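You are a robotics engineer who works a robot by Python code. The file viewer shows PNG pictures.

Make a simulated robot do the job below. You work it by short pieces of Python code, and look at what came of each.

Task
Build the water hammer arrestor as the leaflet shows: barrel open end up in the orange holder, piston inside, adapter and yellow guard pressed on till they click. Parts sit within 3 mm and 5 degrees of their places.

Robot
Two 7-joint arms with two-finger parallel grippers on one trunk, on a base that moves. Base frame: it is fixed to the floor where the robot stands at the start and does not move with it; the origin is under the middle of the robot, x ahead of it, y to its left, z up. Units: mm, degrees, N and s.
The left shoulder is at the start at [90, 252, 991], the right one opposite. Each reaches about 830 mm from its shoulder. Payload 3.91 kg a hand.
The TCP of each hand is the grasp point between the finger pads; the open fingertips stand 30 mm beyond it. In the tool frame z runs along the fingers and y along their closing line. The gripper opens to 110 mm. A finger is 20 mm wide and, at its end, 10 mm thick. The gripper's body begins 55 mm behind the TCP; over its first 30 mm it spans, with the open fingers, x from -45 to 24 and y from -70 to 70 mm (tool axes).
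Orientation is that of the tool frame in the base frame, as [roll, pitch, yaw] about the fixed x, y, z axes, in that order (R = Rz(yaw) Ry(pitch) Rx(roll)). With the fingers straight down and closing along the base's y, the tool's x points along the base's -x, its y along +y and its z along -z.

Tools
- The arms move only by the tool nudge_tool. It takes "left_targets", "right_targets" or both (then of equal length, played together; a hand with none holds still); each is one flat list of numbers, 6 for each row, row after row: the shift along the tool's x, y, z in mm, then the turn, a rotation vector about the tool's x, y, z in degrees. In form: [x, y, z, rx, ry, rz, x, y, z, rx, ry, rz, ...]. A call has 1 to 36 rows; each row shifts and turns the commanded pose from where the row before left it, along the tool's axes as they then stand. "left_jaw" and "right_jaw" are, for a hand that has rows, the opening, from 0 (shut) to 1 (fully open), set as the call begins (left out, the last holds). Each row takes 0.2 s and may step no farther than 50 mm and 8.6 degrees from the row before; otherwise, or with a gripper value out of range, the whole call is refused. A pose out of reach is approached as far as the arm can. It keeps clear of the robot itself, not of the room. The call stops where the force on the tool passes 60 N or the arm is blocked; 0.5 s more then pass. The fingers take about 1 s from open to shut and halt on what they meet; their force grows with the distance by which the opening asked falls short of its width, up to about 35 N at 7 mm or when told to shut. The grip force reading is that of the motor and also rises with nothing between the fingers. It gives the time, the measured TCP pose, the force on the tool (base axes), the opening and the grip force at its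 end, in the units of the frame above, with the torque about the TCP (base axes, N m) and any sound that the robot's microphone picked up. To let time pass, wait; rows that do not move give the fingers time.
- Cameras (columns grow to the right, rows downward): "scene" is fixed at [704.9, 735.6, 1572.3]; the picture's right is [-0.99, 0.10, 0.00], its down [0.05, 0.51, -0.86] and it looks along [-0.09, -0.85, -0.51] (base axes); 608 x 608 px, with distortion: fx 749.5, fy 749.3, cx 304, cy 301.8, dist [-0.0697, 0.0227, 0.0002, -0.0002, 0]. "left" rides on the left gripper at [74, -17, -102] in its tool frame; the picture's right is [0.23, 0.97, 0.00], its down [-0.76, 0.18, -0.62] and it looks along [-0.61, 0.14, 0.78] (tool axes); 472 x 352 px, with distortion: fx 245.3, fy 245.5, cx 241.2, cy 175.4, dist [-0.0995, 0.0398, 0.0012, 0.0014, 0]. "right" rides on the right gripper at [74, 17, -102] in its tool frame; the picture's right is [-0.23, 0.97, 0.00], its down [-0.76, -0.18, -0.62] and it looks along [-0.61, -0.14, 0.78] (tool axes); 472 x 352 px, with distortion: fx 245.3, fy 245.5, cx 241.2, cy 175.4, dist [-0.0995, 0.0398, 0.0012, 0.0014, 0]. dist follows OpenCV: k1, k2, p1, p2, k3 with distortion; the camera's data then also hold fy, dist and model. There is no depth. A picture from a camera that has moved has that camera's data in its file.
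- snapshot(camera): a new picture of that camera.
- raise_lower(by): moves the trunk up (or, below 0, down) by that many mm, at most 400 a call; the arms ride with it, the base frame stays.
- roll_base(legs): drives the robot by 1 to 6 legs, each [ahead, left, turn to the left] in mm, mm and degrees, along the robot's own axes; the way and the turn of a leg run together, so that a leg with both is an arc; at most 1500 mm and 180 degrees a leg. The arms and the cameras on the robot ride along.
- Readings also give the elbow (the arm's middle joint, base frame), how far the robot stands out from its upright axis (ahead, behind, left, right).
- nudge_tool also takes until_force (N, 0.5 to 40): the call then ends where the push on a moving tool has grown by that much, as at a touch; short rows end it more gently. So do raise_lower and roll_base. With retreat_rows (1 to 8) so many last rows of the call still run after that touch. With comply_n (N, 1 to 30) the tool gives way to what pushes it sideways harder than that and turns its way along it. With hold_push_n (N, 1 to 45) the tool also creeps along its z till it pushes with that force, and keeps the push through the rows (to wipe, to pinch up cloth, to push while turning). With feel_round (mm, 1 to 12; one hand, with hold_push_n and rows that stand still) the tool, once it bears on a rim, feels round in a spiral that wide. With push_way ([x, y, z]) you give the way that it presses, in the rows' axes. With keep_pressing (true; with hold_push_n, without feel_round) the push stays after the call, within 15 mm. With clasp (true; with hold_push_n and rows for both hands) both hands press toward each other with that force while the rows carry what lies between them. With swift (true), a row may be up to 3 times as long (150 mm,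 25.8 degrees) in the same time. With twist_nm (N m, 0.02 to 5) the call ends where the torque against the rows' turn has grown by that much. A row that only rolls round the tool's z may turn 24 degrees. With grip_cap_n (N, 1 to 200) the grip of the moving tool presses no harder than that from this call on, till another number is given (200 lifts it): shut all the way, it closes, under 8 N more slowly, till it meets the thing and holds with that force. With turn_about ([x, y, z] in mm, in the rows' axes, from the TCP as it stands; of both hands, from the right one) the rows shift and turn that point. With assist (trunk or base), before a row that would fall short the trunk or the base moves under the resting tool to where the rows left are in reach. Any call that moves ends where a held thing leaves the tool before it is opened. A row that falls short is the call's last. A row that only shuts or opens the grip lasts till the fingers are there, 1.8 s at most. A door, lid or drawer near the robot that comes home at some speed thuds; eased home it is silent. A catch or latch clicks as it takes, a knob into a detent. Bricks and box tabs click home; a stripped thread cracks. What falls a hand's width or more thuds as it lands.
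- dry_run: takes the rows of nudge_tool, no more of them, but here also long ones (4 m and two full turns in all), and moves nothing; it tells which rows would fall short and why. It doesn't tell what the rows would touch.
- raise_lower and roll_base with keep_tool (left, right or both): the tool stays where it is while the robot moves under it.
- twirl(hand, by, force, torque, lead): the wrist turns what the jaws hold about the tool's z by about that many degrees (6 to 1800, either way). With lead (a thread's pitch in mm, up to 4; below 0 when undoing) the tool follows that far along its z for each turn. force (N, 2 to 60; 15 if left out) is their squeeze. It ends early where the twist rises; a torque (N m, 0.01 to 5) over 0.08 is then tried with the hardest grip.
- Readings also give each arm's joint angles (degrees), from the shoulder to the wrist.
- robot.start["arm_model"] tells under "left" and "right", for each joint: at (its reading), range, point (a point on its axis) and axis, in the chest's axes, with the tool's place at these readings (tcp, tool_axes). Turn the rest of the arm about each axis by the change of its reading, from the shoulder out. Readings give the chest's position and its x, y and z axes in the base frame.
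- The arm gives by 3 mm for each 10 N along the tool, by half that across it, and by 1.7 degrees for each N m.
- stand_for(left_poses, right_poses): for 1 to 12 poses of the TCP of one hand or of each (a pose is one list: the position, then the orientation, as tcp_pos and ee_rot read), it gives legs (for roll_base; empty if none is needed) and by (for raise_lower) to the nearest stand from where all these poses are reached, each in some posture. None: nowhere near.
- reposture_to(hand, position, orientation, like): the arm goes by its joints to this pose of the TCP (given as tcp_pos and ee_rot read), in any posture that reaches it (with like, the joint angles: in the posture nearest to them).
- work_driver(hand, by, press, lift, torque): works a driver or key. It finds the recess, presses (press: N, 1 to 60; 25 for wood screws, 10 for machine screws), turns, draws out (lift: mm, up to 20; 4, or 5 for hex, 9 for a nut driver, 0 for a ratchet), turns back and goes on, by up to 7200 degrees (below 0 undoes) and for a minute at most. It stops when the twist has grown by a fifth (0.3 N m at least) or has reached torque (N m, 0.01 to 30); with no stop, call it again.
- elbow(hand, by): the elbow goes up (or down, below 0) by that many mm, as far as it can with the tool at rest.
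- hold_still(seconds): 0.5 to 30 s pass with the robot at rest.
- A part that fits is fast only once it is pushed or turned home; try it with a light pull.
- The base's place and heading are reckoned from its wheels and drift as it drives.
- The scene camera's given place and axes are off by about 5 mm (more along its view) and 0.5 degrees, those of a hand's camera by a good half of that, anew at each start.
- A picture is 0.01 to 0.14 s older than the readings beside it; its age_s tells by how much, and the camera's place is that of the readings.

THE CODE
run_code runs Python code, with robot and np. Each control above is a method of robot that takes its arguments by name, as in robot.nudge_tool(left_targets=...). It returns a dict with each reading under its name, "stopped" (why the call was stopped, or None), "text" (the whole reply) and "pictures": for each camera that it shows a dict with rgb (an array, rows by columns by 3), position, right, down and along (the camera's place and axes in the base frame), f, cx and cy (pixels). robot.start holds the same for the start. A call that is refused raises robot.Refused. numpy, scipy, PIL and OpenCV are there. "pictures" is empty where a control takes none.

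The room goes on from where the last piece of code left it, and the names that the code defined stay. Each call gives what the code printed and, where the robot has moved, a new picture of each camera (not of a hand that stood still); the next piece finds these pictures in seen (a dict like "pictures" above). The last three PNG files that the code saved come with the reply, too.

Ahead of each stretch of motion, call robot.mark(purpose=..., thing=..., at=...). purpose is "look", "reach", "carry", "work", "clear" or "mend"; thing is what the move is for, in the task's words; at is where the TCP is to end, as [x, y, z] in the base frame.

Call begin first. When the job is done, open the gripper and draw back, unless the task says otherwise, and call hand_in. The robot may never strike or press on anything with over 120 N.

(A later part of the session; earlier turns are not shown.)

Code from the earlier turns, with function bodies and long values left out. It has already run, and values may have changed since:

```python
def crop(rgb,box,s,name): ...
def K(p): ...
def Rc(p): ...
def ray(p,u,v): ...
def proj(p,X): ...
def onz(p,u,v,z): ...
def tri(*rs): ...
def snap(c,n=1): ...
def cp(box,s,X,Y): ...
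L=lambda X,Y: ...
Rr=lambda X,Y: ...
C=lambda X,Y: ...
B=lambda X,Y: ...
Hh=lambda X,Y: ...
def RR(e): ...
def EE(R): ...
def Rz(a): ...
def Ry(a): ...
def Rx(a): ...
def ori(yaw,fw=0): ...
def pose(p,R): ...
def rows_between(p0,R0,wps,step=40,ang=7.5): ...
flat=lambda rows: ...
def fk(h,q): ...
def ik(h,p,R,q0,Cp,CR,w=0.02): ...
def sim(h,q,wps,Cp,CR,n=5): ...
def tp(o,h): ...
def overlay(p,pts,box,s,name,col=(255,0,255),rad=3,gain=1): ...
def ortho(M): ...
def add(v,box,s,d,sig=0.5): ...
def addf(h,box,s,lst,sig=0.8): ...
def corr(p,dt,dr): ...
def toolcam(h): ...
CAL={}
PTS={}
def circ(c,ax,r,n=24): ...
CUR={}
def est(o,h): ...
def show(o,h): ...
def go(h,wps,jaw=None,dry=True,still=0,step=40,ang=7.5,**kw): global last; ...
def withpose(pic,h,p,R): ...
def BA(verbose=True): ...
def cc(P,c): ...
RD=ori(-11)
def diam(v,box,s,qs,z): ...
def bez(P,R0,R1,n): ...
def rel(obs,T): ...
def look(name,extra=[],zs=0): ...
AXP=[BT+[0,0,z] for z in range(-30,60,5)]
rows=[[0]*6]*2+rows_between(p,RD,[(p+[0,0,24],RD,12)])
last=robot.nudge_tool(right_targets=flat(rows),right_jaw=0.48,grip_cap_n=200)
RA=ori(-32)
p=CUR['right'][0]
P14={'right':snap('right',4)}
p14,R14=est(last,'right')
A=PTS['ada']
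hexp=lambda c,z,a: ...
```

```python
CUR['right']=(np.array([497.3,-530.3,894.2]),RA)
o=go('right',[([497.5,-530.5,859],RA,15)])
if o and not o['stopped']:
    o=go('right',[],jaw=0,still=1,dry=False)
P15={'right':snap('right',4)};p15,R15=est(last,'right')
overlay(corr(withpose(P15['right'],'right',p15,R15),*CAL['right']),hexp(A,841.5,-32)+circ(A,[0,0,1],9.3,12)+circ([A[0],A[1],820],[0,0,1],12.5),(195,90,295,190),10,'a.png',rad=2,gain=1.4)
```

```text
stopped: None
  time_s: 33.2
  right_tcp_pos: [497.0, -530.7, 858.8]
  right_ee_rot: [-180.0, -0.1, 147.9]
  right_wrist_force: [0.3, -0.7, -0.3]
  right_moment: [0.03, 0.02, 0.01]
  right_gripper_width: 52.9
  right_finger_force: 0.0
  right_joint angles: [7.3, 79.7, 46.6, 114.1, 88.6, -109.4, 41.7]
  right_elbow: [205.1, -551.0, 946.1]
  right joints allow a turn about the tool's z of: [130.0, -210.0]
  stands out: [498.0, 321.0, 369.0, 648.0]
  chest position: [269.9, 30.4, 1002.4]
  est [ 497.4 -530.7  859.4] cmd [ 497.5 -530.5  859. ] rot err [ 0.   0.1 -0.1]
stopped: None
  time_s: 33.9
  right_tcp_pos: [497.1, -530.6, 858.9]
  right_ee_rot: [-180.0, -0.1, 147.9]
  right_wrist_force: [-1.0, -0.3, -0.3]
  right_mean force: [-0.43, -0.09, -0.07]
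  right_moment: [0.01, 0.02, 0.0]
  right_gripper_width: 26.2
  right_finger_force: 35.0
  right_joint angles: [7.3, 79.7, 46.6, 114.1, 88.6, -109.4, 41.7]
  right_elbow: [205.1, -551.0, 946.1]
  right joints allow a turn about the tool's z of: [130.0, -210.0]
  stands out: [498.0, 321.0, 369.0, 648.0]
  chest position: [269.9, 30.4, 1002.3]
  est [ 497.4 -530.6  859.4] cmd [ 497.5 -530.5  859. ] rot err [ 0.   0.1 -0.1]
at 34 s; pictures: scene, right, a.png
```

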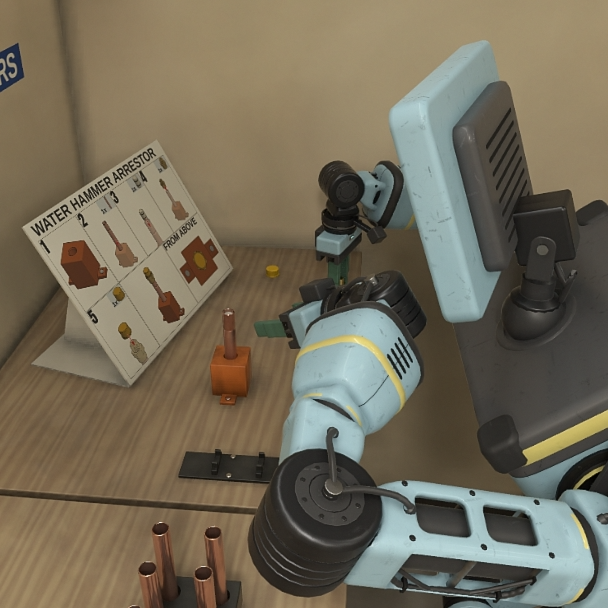

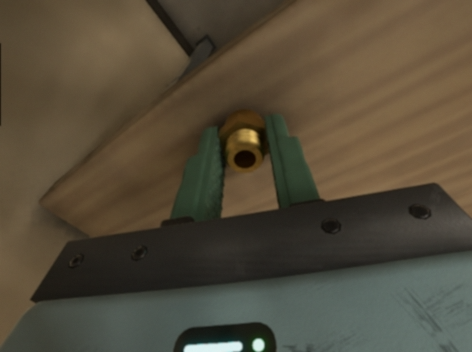

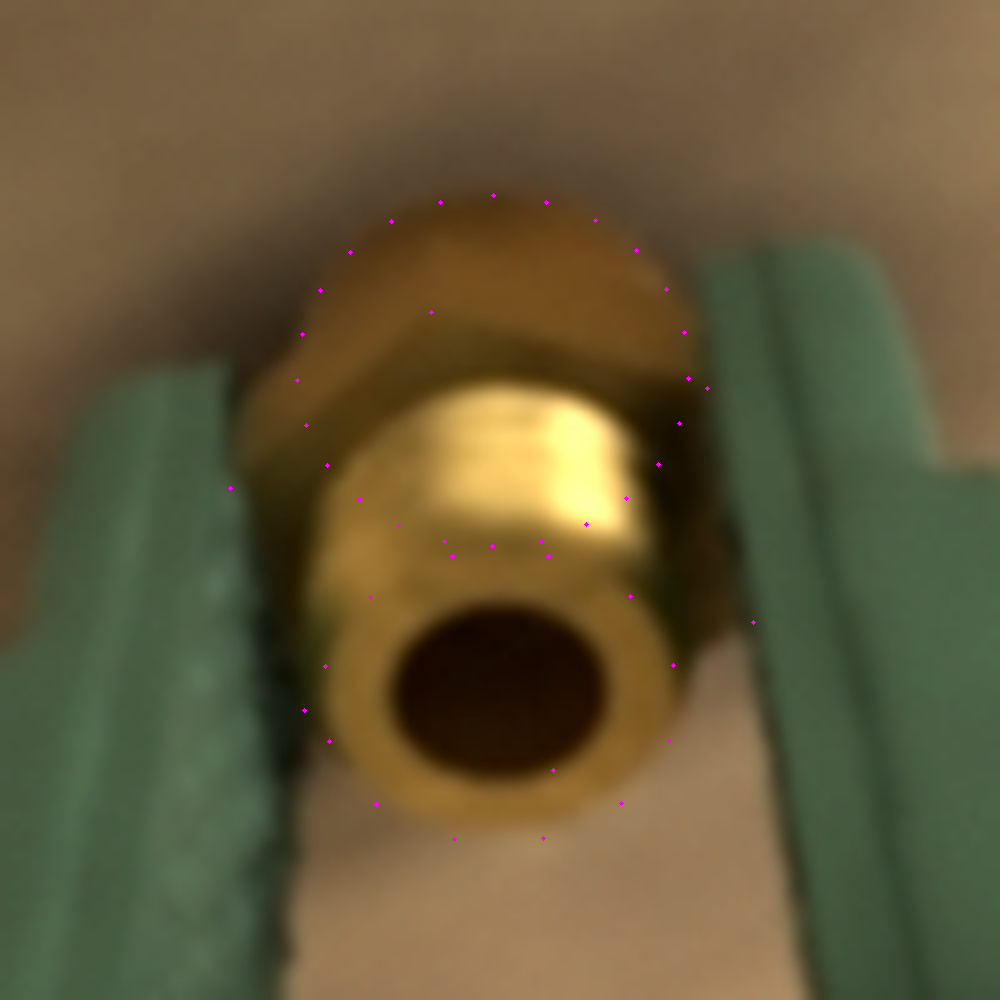

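```python
p=CUR['right'][0];RD2=ori(-11.2)
robot.mark(purpose="carry",thing="adapter",at=[711,-254,1001])
w=bez([p,p+[5,5,100],[640,-350,1050],[711,-253.6,1020]],RA,RD2,13)+[([711,-253.4,1006],RD2,7)]
o=go('right',w)
if o: P16=look('p',AXP)
```

```text
stopped: None
  time_s: 37.5
  right_tcp_pos: [711.1, -253.9, 1007.4]
  right_ee_rot: [-180.0, 0.0, 168.7]
  right_wrist_force: [0.1, 0.8, -0.1]
  right_moment: [-0.04, 0.0, -0.01]
  right_gripper_width: 26.2
  right_finger_force: 35.1
  right_joint angles: [-12.5, 144.9, 63.9, 87.5, 122.6, -92.0, 48.6]
  right_elbow: [454.3, -420.3, 1174.7]
  right joints allow a turn about the tool's z of: [120.0, -230.0]
  stands out: [601.0, 321.0, 369.0, 501.0]
  chest position: [270.6, 29.8, 1003.7]
  est [ 711.6 -254.2 1007.2] cmd [ 711.  -253.4 1006. ] rot err [ 0.  0. -0.]
at 38 s; pictures: scene, right, a.png, b.png, c.png
```

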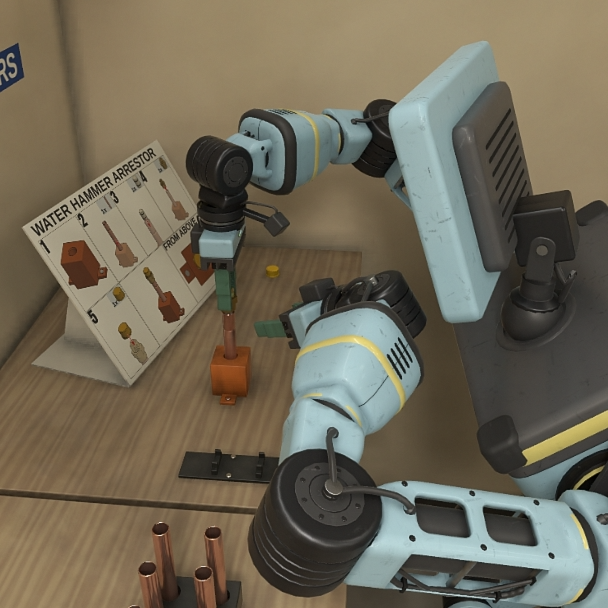

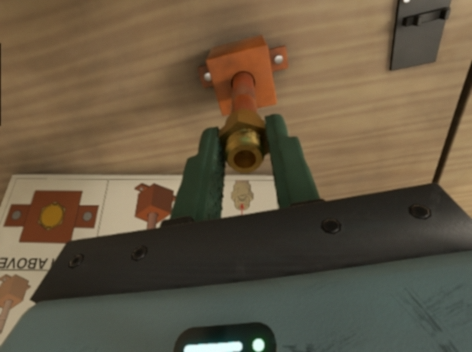

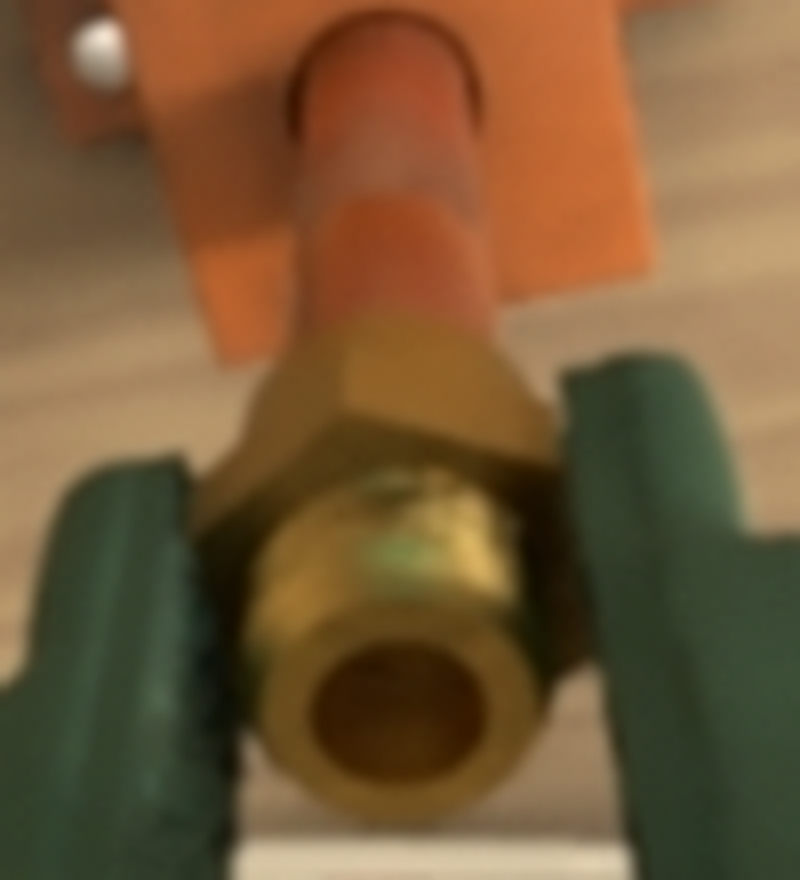

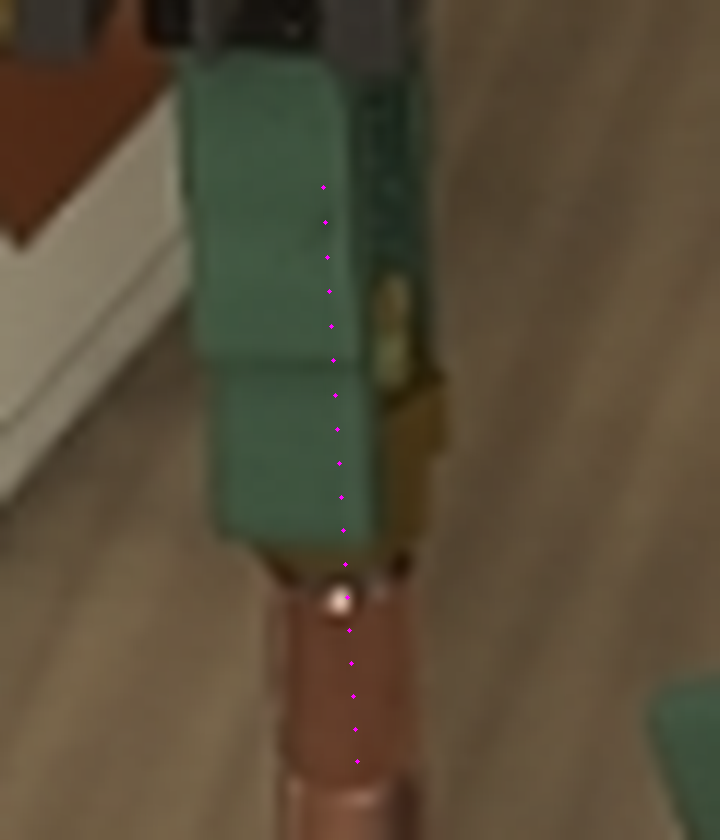

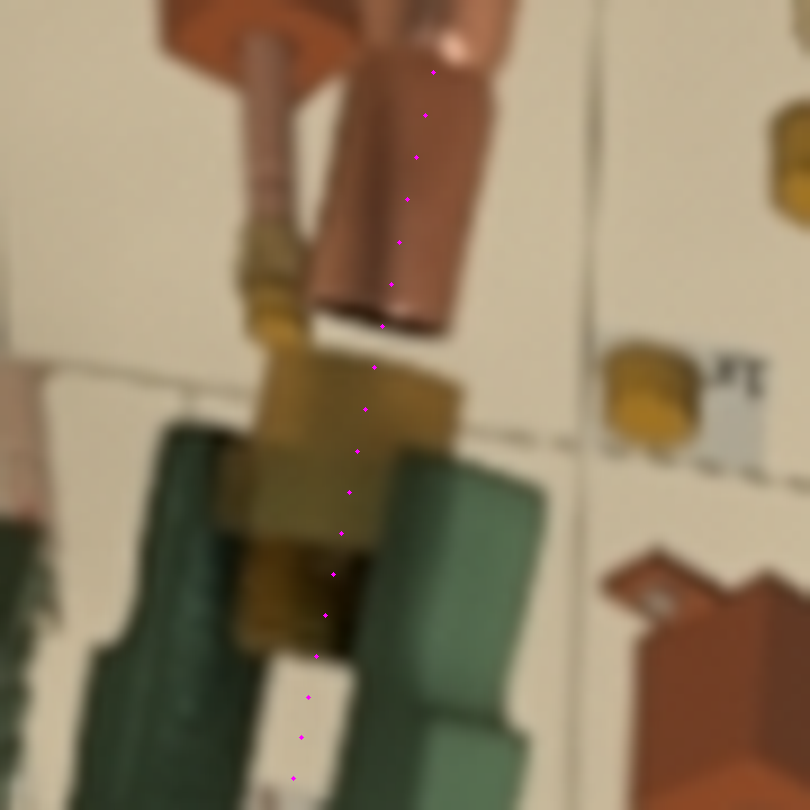

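```python
p=CUR['right'][0]
robot.mark(purpose="work",thing="adapter",at=[711,-254,987])
o=go('right',[(p+[0,0.4,-3],RD2,3),(p+[0,0.4,-24],RD2,2.5)],until_force=10)
P17=look('p',AXP)
```

```text
stopped: stopped in row 9 (right hand): the force on the tool changed by as much as was asked; the commanded pose now lies on the row's line, as far along as the tool got
  time_s: 39.9
  right_tcp_pos: [711.1, -253.5, 993.5]
  right_ee_rot: [-179.9, 0.0, 168.8]
  right_wrist_force: [0.6, -0.3, -0.2]
  right_moment: [-0.04, -0.07, -0.01]
  right_gripper_width: 26.2
  right_finger_force: 34.9
  right_joint angles: [-13.2, 144.6, 63.2, 88.9, 122.0, -90.3, 49.1]
  right_elbow: [456.2, -419.3, 1166.1]
  right joints allow a turn about the tool's z of: [120.0, -230.0]
  stands out: [601.0, 321.0, 369.0, 503.0]
  chest position: [270.5, 29.9, 1003.6]
  stopped in row 9 (right hand): the force on the tool changed by as much as was asked; the commanded pose now lies on the row's line, as far along as the tool got
  est [ 711.8 -253.8  994.4] cmd [ 711.8 -253.8  994.4] rot err [0. 0. 0.]
at 40 s; pictures: scene, right, a.png, b.png, c.png
```

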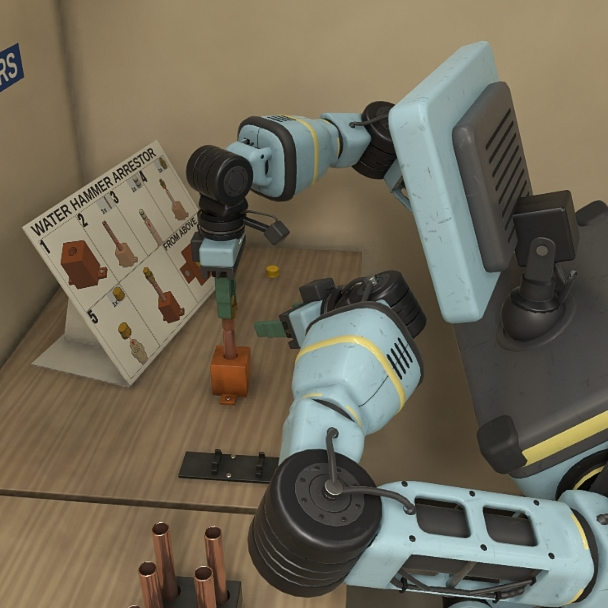

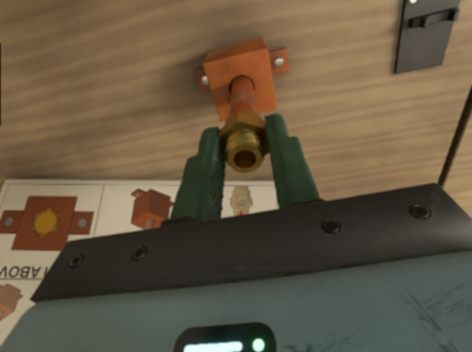

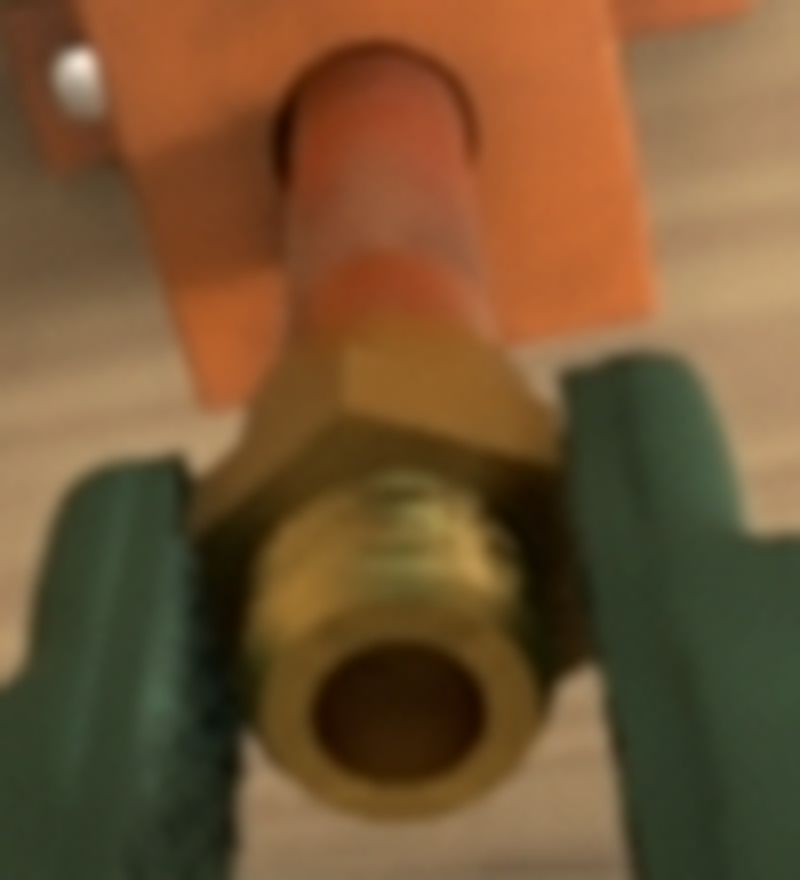

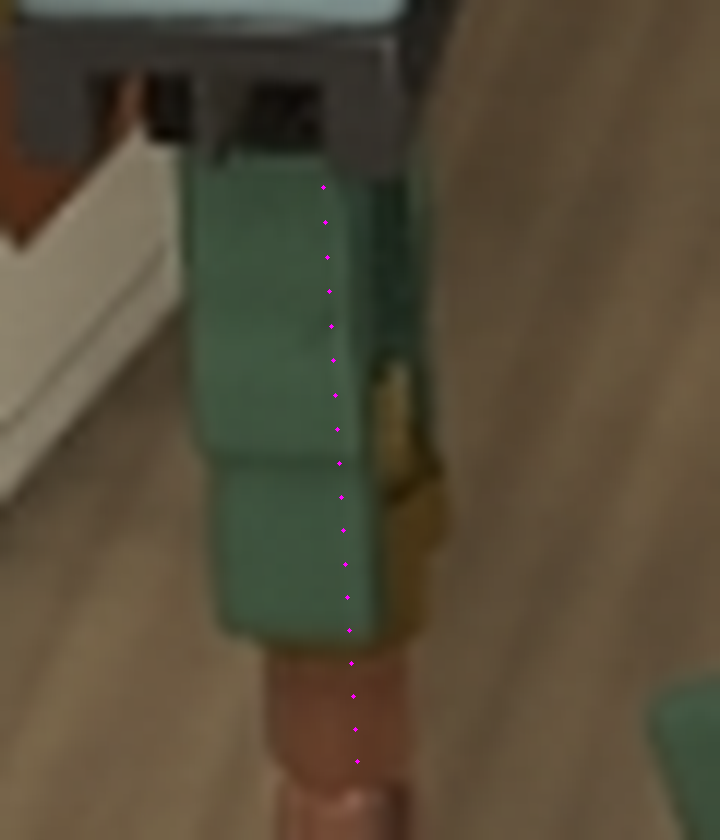

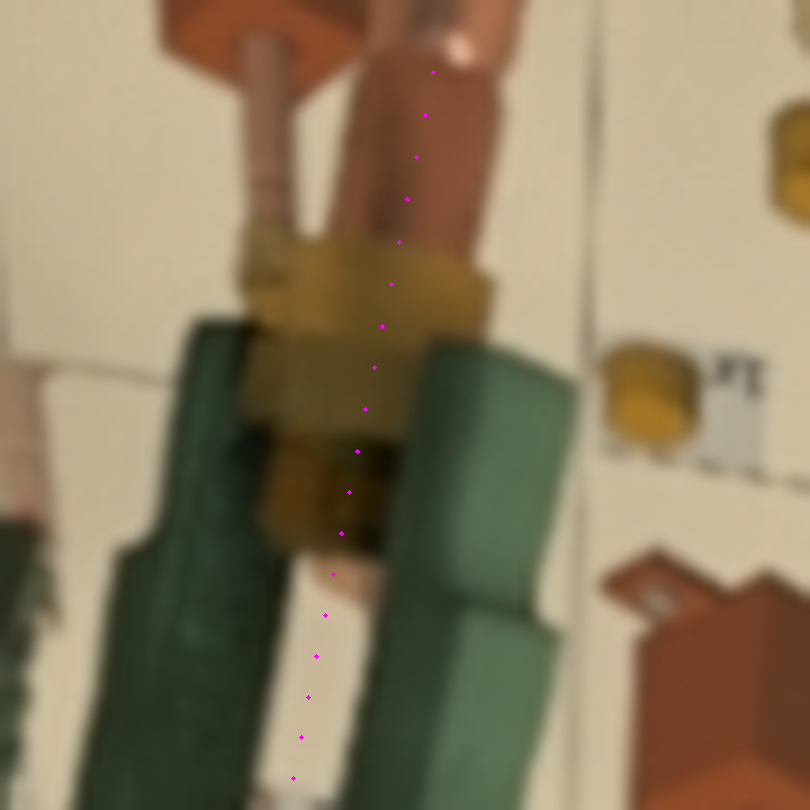

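```python
p,R=CUR['right']
o=go('right',[(p+[-0.7,-0.5,0],R)],still=11,hold_push_n=35,dry=False)
P18=look('p',AXP)
```

```text
stopped: None
  time_s: 42.6
  right_tcp_pos: [710.9, -250.9, 986.2]
  right_ee_rot: [179.9, 0.8, 168.8]
  right_wrist_force: [-1.0, -2.5, 32.1]
  right_mean force: [-0.2, -2.39, 28.57]
  right_moment: [-0.12, 0.03, 0.05]
  right_gripper_width: 26.3
  right_finger_force: 34.5
  right_joint angles: [-13.6, 144.1, 62.6, 90.4, 121.0, -88.4, 49.7]
  right_elbow: [453.8, -422.7, 1162.9]
  right joints allow a turn about the tool's z of: [120.0, -230.0]
  stands out: [598.0, 323.0, 370.0, 504.0]
  chest position: [268.7, 30.8, 1002.8]
  heard: snap
  est [ 711.  -251.9  986.2] cmd [ 711.  -251.9  986.2] rot err [0. 0. 0.]
at 43 s; pictures: scene, right, a.png, b.png, c.png
```

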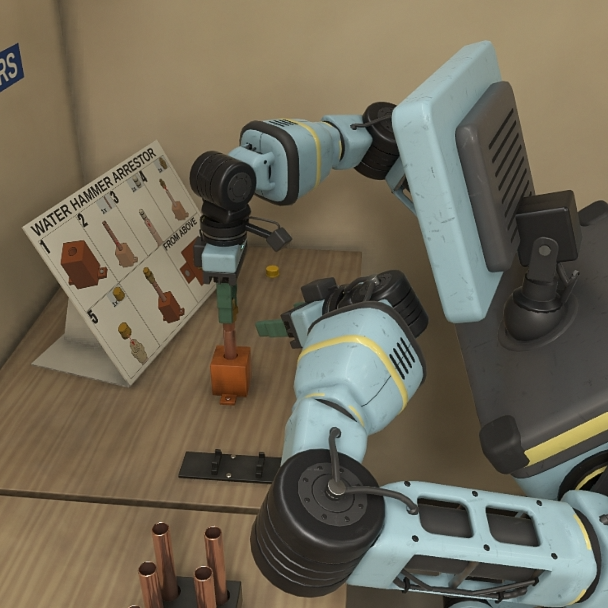

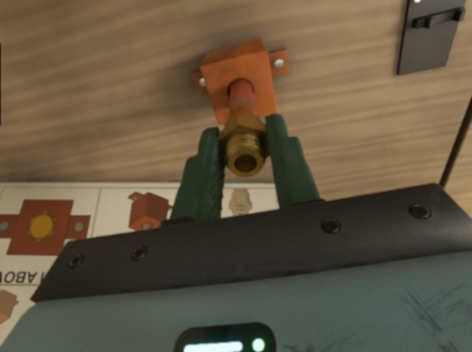

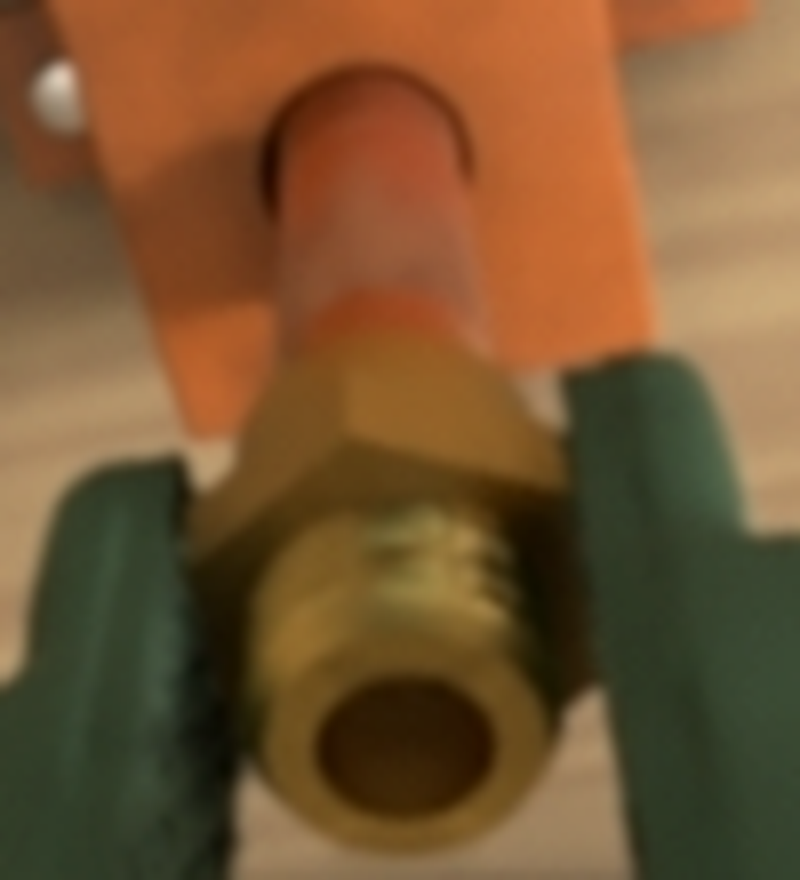

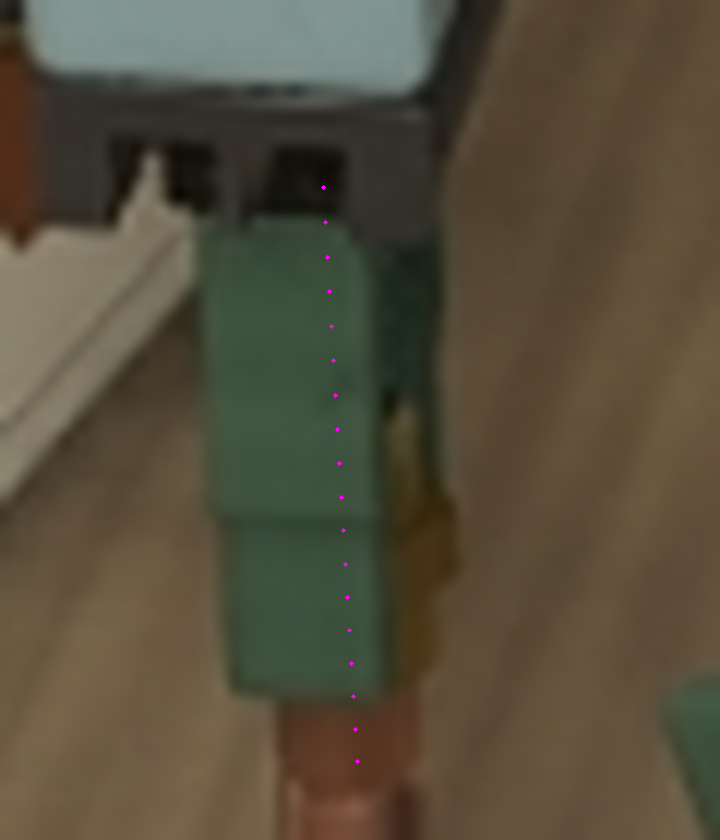

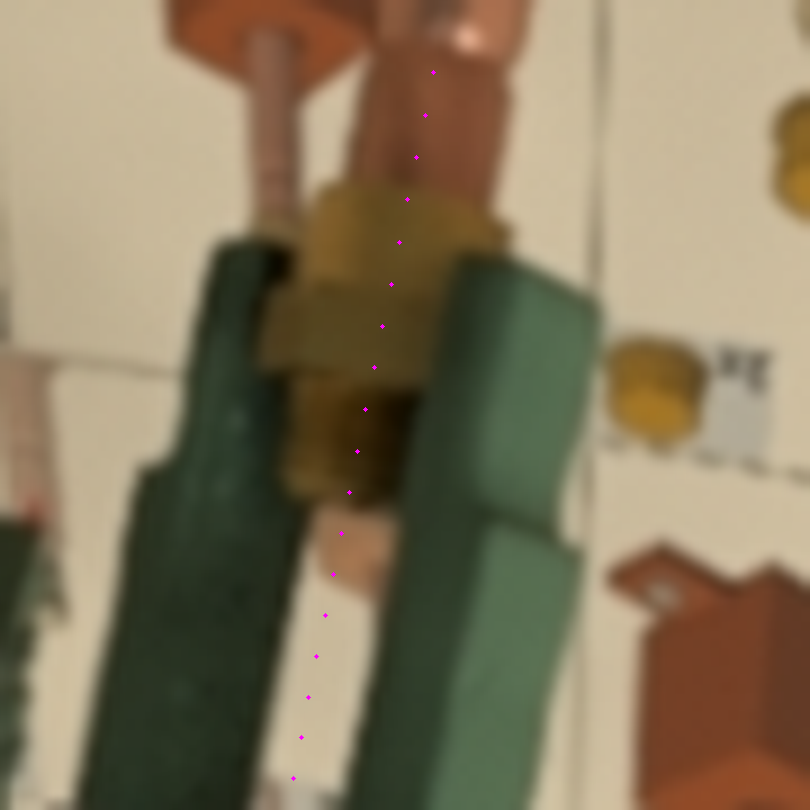

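```python
p,R=CUR['right']
robot.mark(purpose="work",thing="adapter",at=[711,-253.5,991])
o=go('right',[(p+[0,0,12],R,4)],still=3,dry=False)
P19=look('p',AXP)
```

```text
stopped: None
  time_s: 43.9
  right_tcp_pos: [712.2, -252.7, 985.6]
  right_ee_rot: [179.9, 0.3, 168.8]
  right_wrist_force: [0.0, -0.1, 9.3]
  right_mean force: [0.38, 0.13, 8.74]
  right_moment: [-0.02, -0.14, 0.0]
  right_gripper_width: 26.2
  right_finger_force: 34.9
  right_joint angles: [-13.4, 144.3, 62.4, 90.0, 121.6, -88.7, 49.4]
  right_elbow: [451.5, -423.3, 1161.5]
  right joints allow a turn about the tool's z of: [120.0, -230.0]
  stands out: [600.0, 322.0, 370.0, 504.0]
  chest position: [269.5, 30.0, 1002.6]
  est [ 712.2 -252.9  986.2] cmd [ 711.  -251.9  998.2] rot err [0.1 0.5 0. ]
at 44 s; pictures: scene, a.png, b.png, c.png
```

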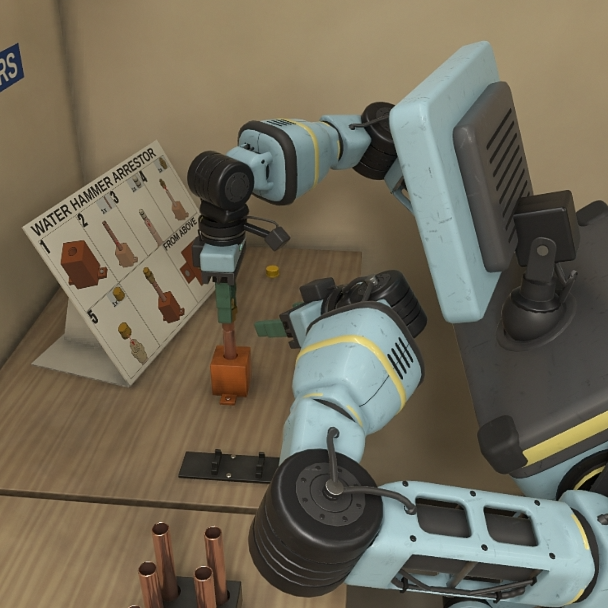

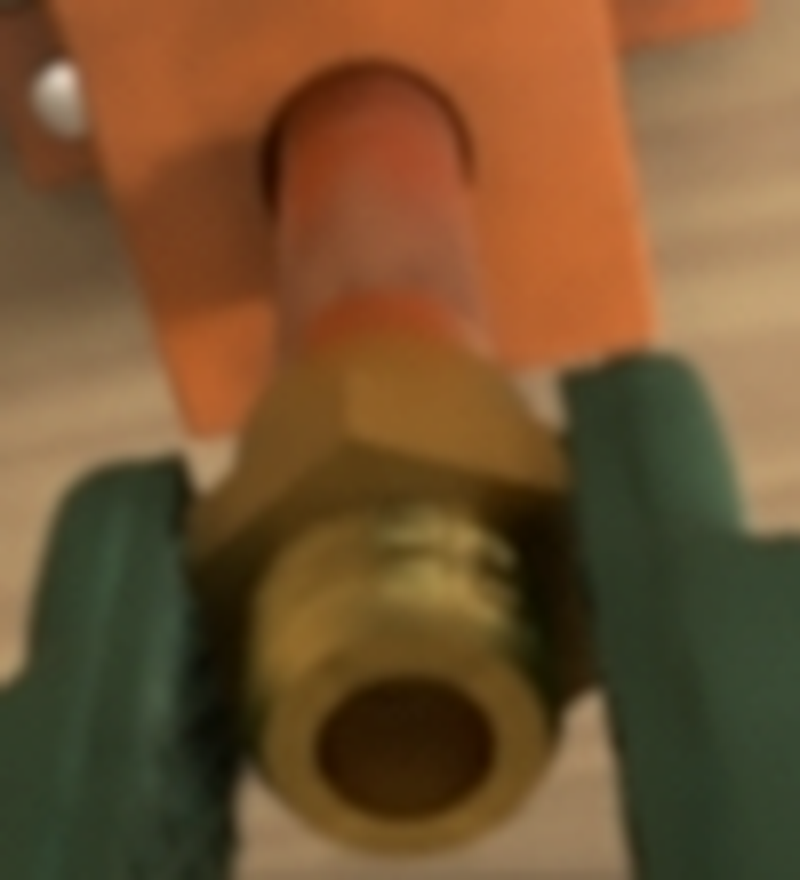

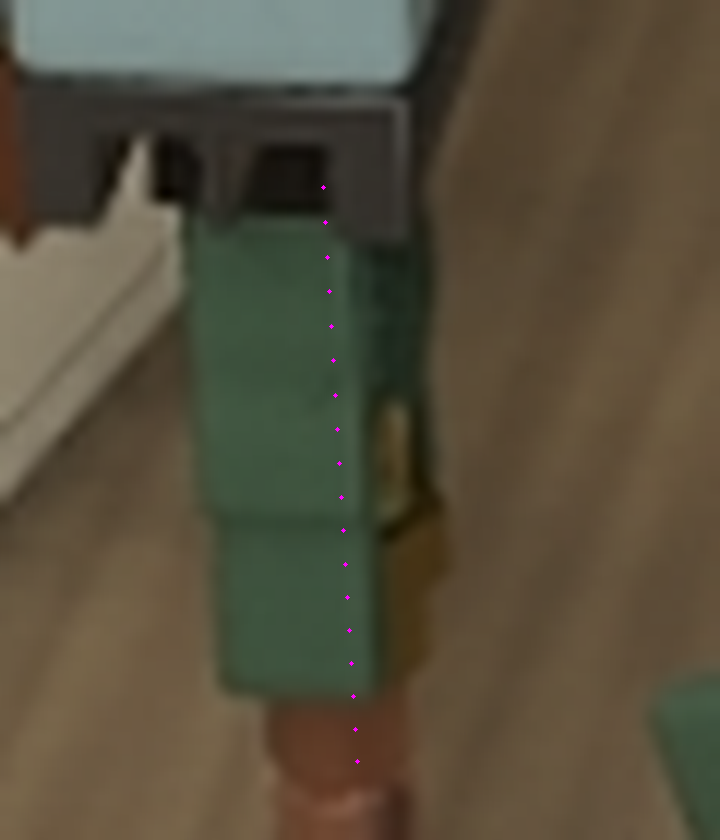

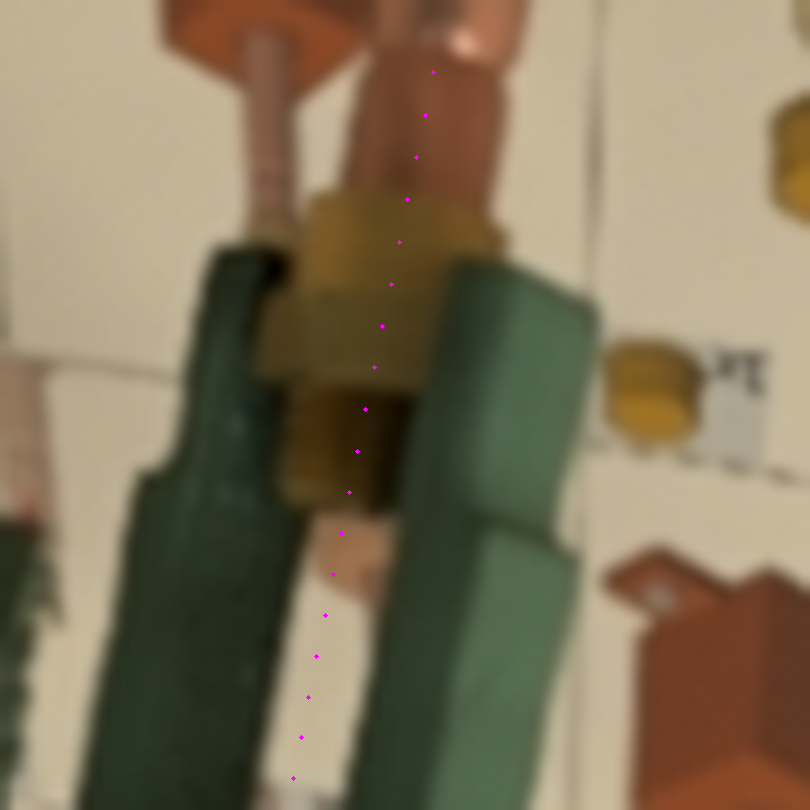

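```python
CUR['right']=(np.array([712.2,-253,982.]),RD2)
o=go('right',[([711.4,-253.8,991],RD2,4)],still=3,dry=False)
P20=look('p',AXP)
```

```text
stopped: None
  time_s: 45.2
  right_tcp_pos: [711.4, -254.7, 988.9]
  right_ee_rot: [179.9, 0.0, 168.8]
  right_wrist_force: [0.9, 0.4, -1.3]
  right_mean force: [0.56, 0.62, -1.27]
  right_moment: [0.08, -0.06, 0.03]
  right_gripper_width: 26.2
  right_finger_force: 34.8
  right_joint angles: [-13.1, 144.3, 62.5, 89.5, 122.1, -89.4, 49.0]
  right_elbow: [455.1, -421.8, 1167.5]
  right joints allow a turn about the tool's z of: [120.0, -230.0]
  stands out: [601.0, 321.0, 369.0, 504.0]
  chest position: [271.5, 29.6, 1003.6]
  est [ 711.2 -254.8  989.8] cmd [ 711.4 -253.8  991. ] rot err [ 0.2 -0.   0. ]
at 45 s; pictures: scene, right, a.png, b.png, c.png
```

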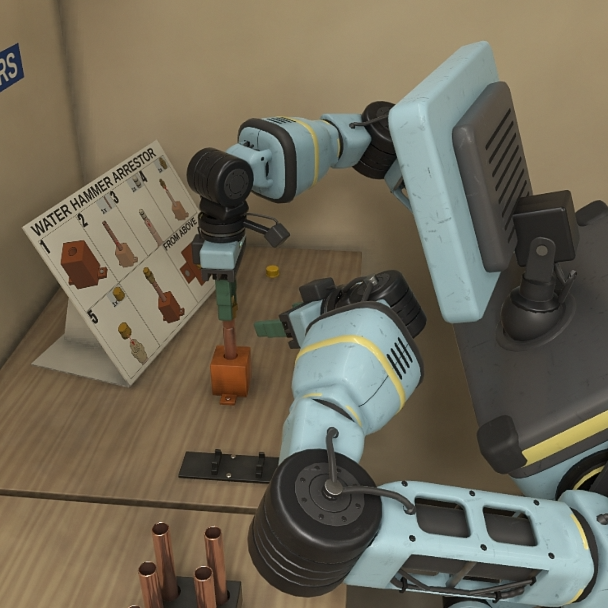

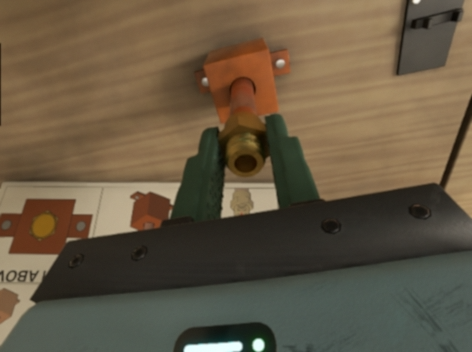

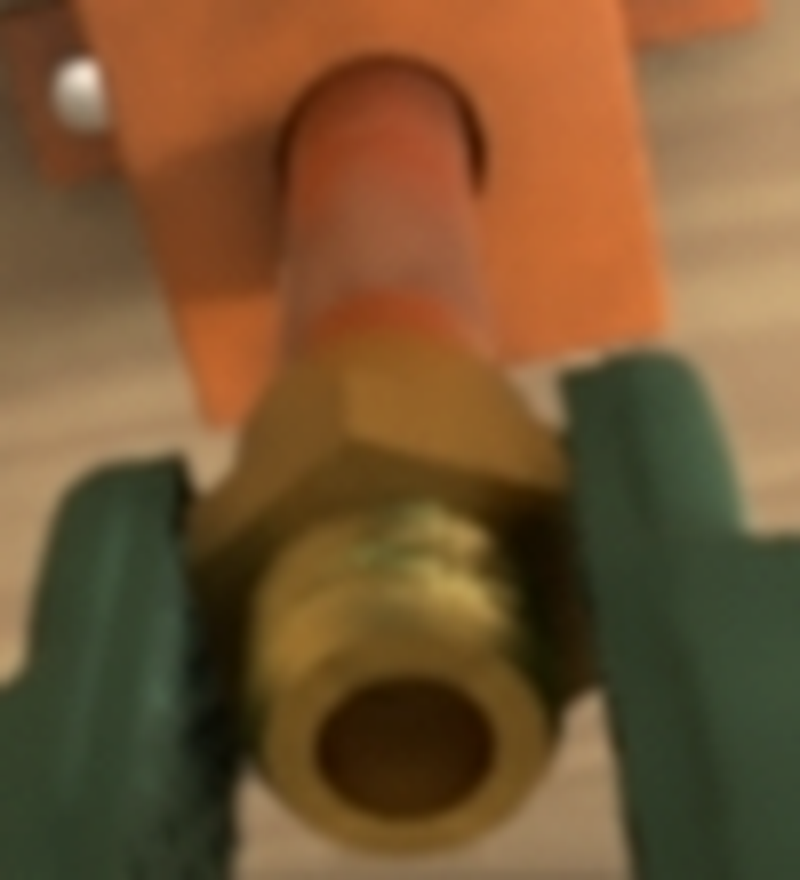

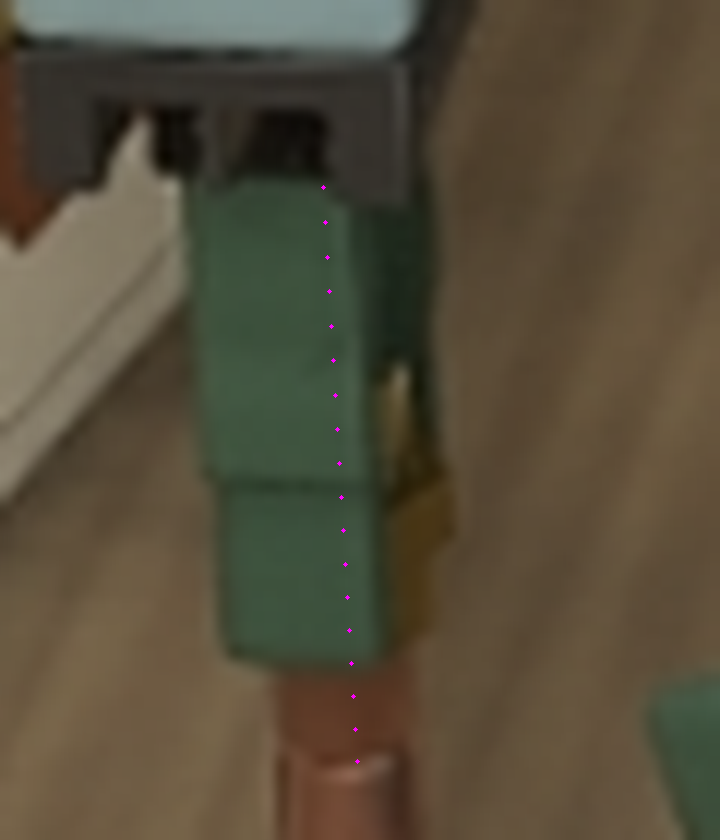

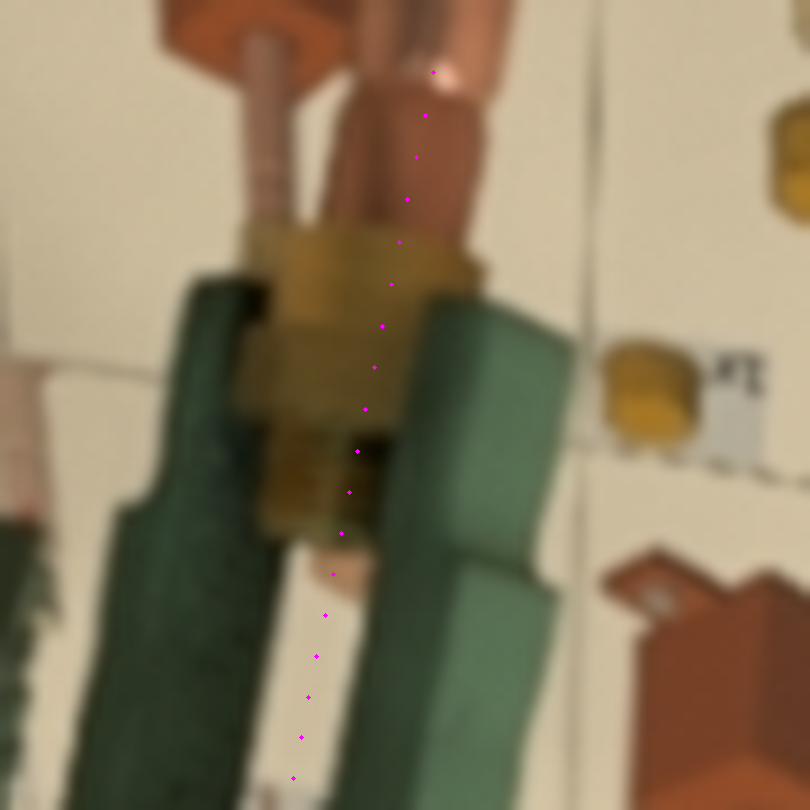

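```python
robot.mark(purpose="work",thing="adapter",at=[711.4,-253.8,985.5])
o=go('right',[([711.4,-253.6,985.5],RD2,3)],dry=False)
p=CUR['right'][0]
robot.mark(purpose="clear",thing="adapter",at=[711,-254,1030])
rows=[[0]*6]*2+rows_between(p,RD2,[(p+[0,0,44],RD2,22)])
last=robot.nudge_tool(right_targets=flat(rows),right_jaw=0.48);show(last,'right');CUR['right']=(p+[0,0,44],RD2)
P21=look('p',AXP);print(P21['pose'][0])
if not last['stopped']:
    p=(CUR['right'][0]+P21['pose'][0])/2;CUR['right']=(p,RD2)
    robot.mark(purpose="reach",thing="yellow guard",at=[619.6,-621.4,854])
    o=go('right',bez([p,p+[-30,-80,10],[620,-600,970],[619.6,-621.4,882]],RD2,RD2,12))
    P22={'right':snap('right',4)};p22,R22=est(last,'right')
    overlay(corr(withpose(P22['right'],'right',p22,R22),*CAL['right']),circ(PTS['gua'],[0,0,1],12.8),(195,70,295,160),10,'b.png',rad=2,gain=1.2)
```

```text
stopped: None
  time_s: 45.9
  right_tcp_pos: [711.4, -253.9, 987.2]
  right_ee_rot: [180.0, 0.0, 168.8]
  right_wrist_force: [1.1, 0.2, 2.9]
  right_moment: [0.02, -0.04, 0.01]
  right_gripper_width: 26.2
  right_finger_force: 34.9
  right_joint angles: [-13.4, 144.3, 62.2, 89.8, 121.8, -89.0, 49.1]
  right_elbow: [453.5, -422.6, 1166.5]
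  right joints allow a turn about the tool's z of: [120.0, -230.0]
  stands out: [601.0, 321.0, 369.0, 504.0]
  chest position: [271.1, 29.7, 1003.7]
  est [ 711.7 -254.9  986.4] cmd [ 711.4 -253.6  985.5] rot err [0. 0. 0.]
stopped: None
  time_s: 47.4
  right_tcp_pos: [710.3, -254.6, 1027.1]
  right_ee_rot: [180.0, 0.0, 168.8]
  right_wrist_force: [-0.3, 0.2, 0.1]
  right_moment: [0.0, -0.03, 0.0]
  right_gripper_width: 53.1
  right_finger_force: 0.1
  right_joint angles: [-10.4, 146.0, 63.4, 85.2, 124.6, -93.7, 47.2]
  right_elbow: [452.3, -415.9, 1179.6]
  right joints allow a turn about the tool's z of: [120.0, -220.0]
  stands out: [600.0, 321.0, 370.0, 496.0]
  chest position: [271.3, 29.7, 1003.7]
[ 710.7 -254.4 1026.8]
stopped: None
  time_s: 50.7
  right_tcp_pos: [619.6, -622.1, 881.4]
  right_ee_rot: [179.9, 0.0, 168.8]
  right_wrist_force: [0.1, 0.6, -0.9]
  right_moment: [0.0, 0.0, 0.0]
  right_gripper_width: 53.1
  right_finger_force: 0.0
  right_joint angles: [-14.1, 108.8, 49.8, 73.7, 102.1, -91.4, 1.6]
  right_elbow: [320.9, -539.9, 1059.0]
  right joints allow a turn about the tool's z of: [170.0, -170.0]
  stands out: [553.0, 321.0, 369.0, 655.0]
  chest position: [271.4, 29.4, 1003.7]
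  est [ 619.9 -622.   881.5] cmd [ 619.6 -621.4  882. ] rot err [ 0.1 -0.   0. ]
at 51 s; pictures: scene, right, a.png, c.png, b.png
```

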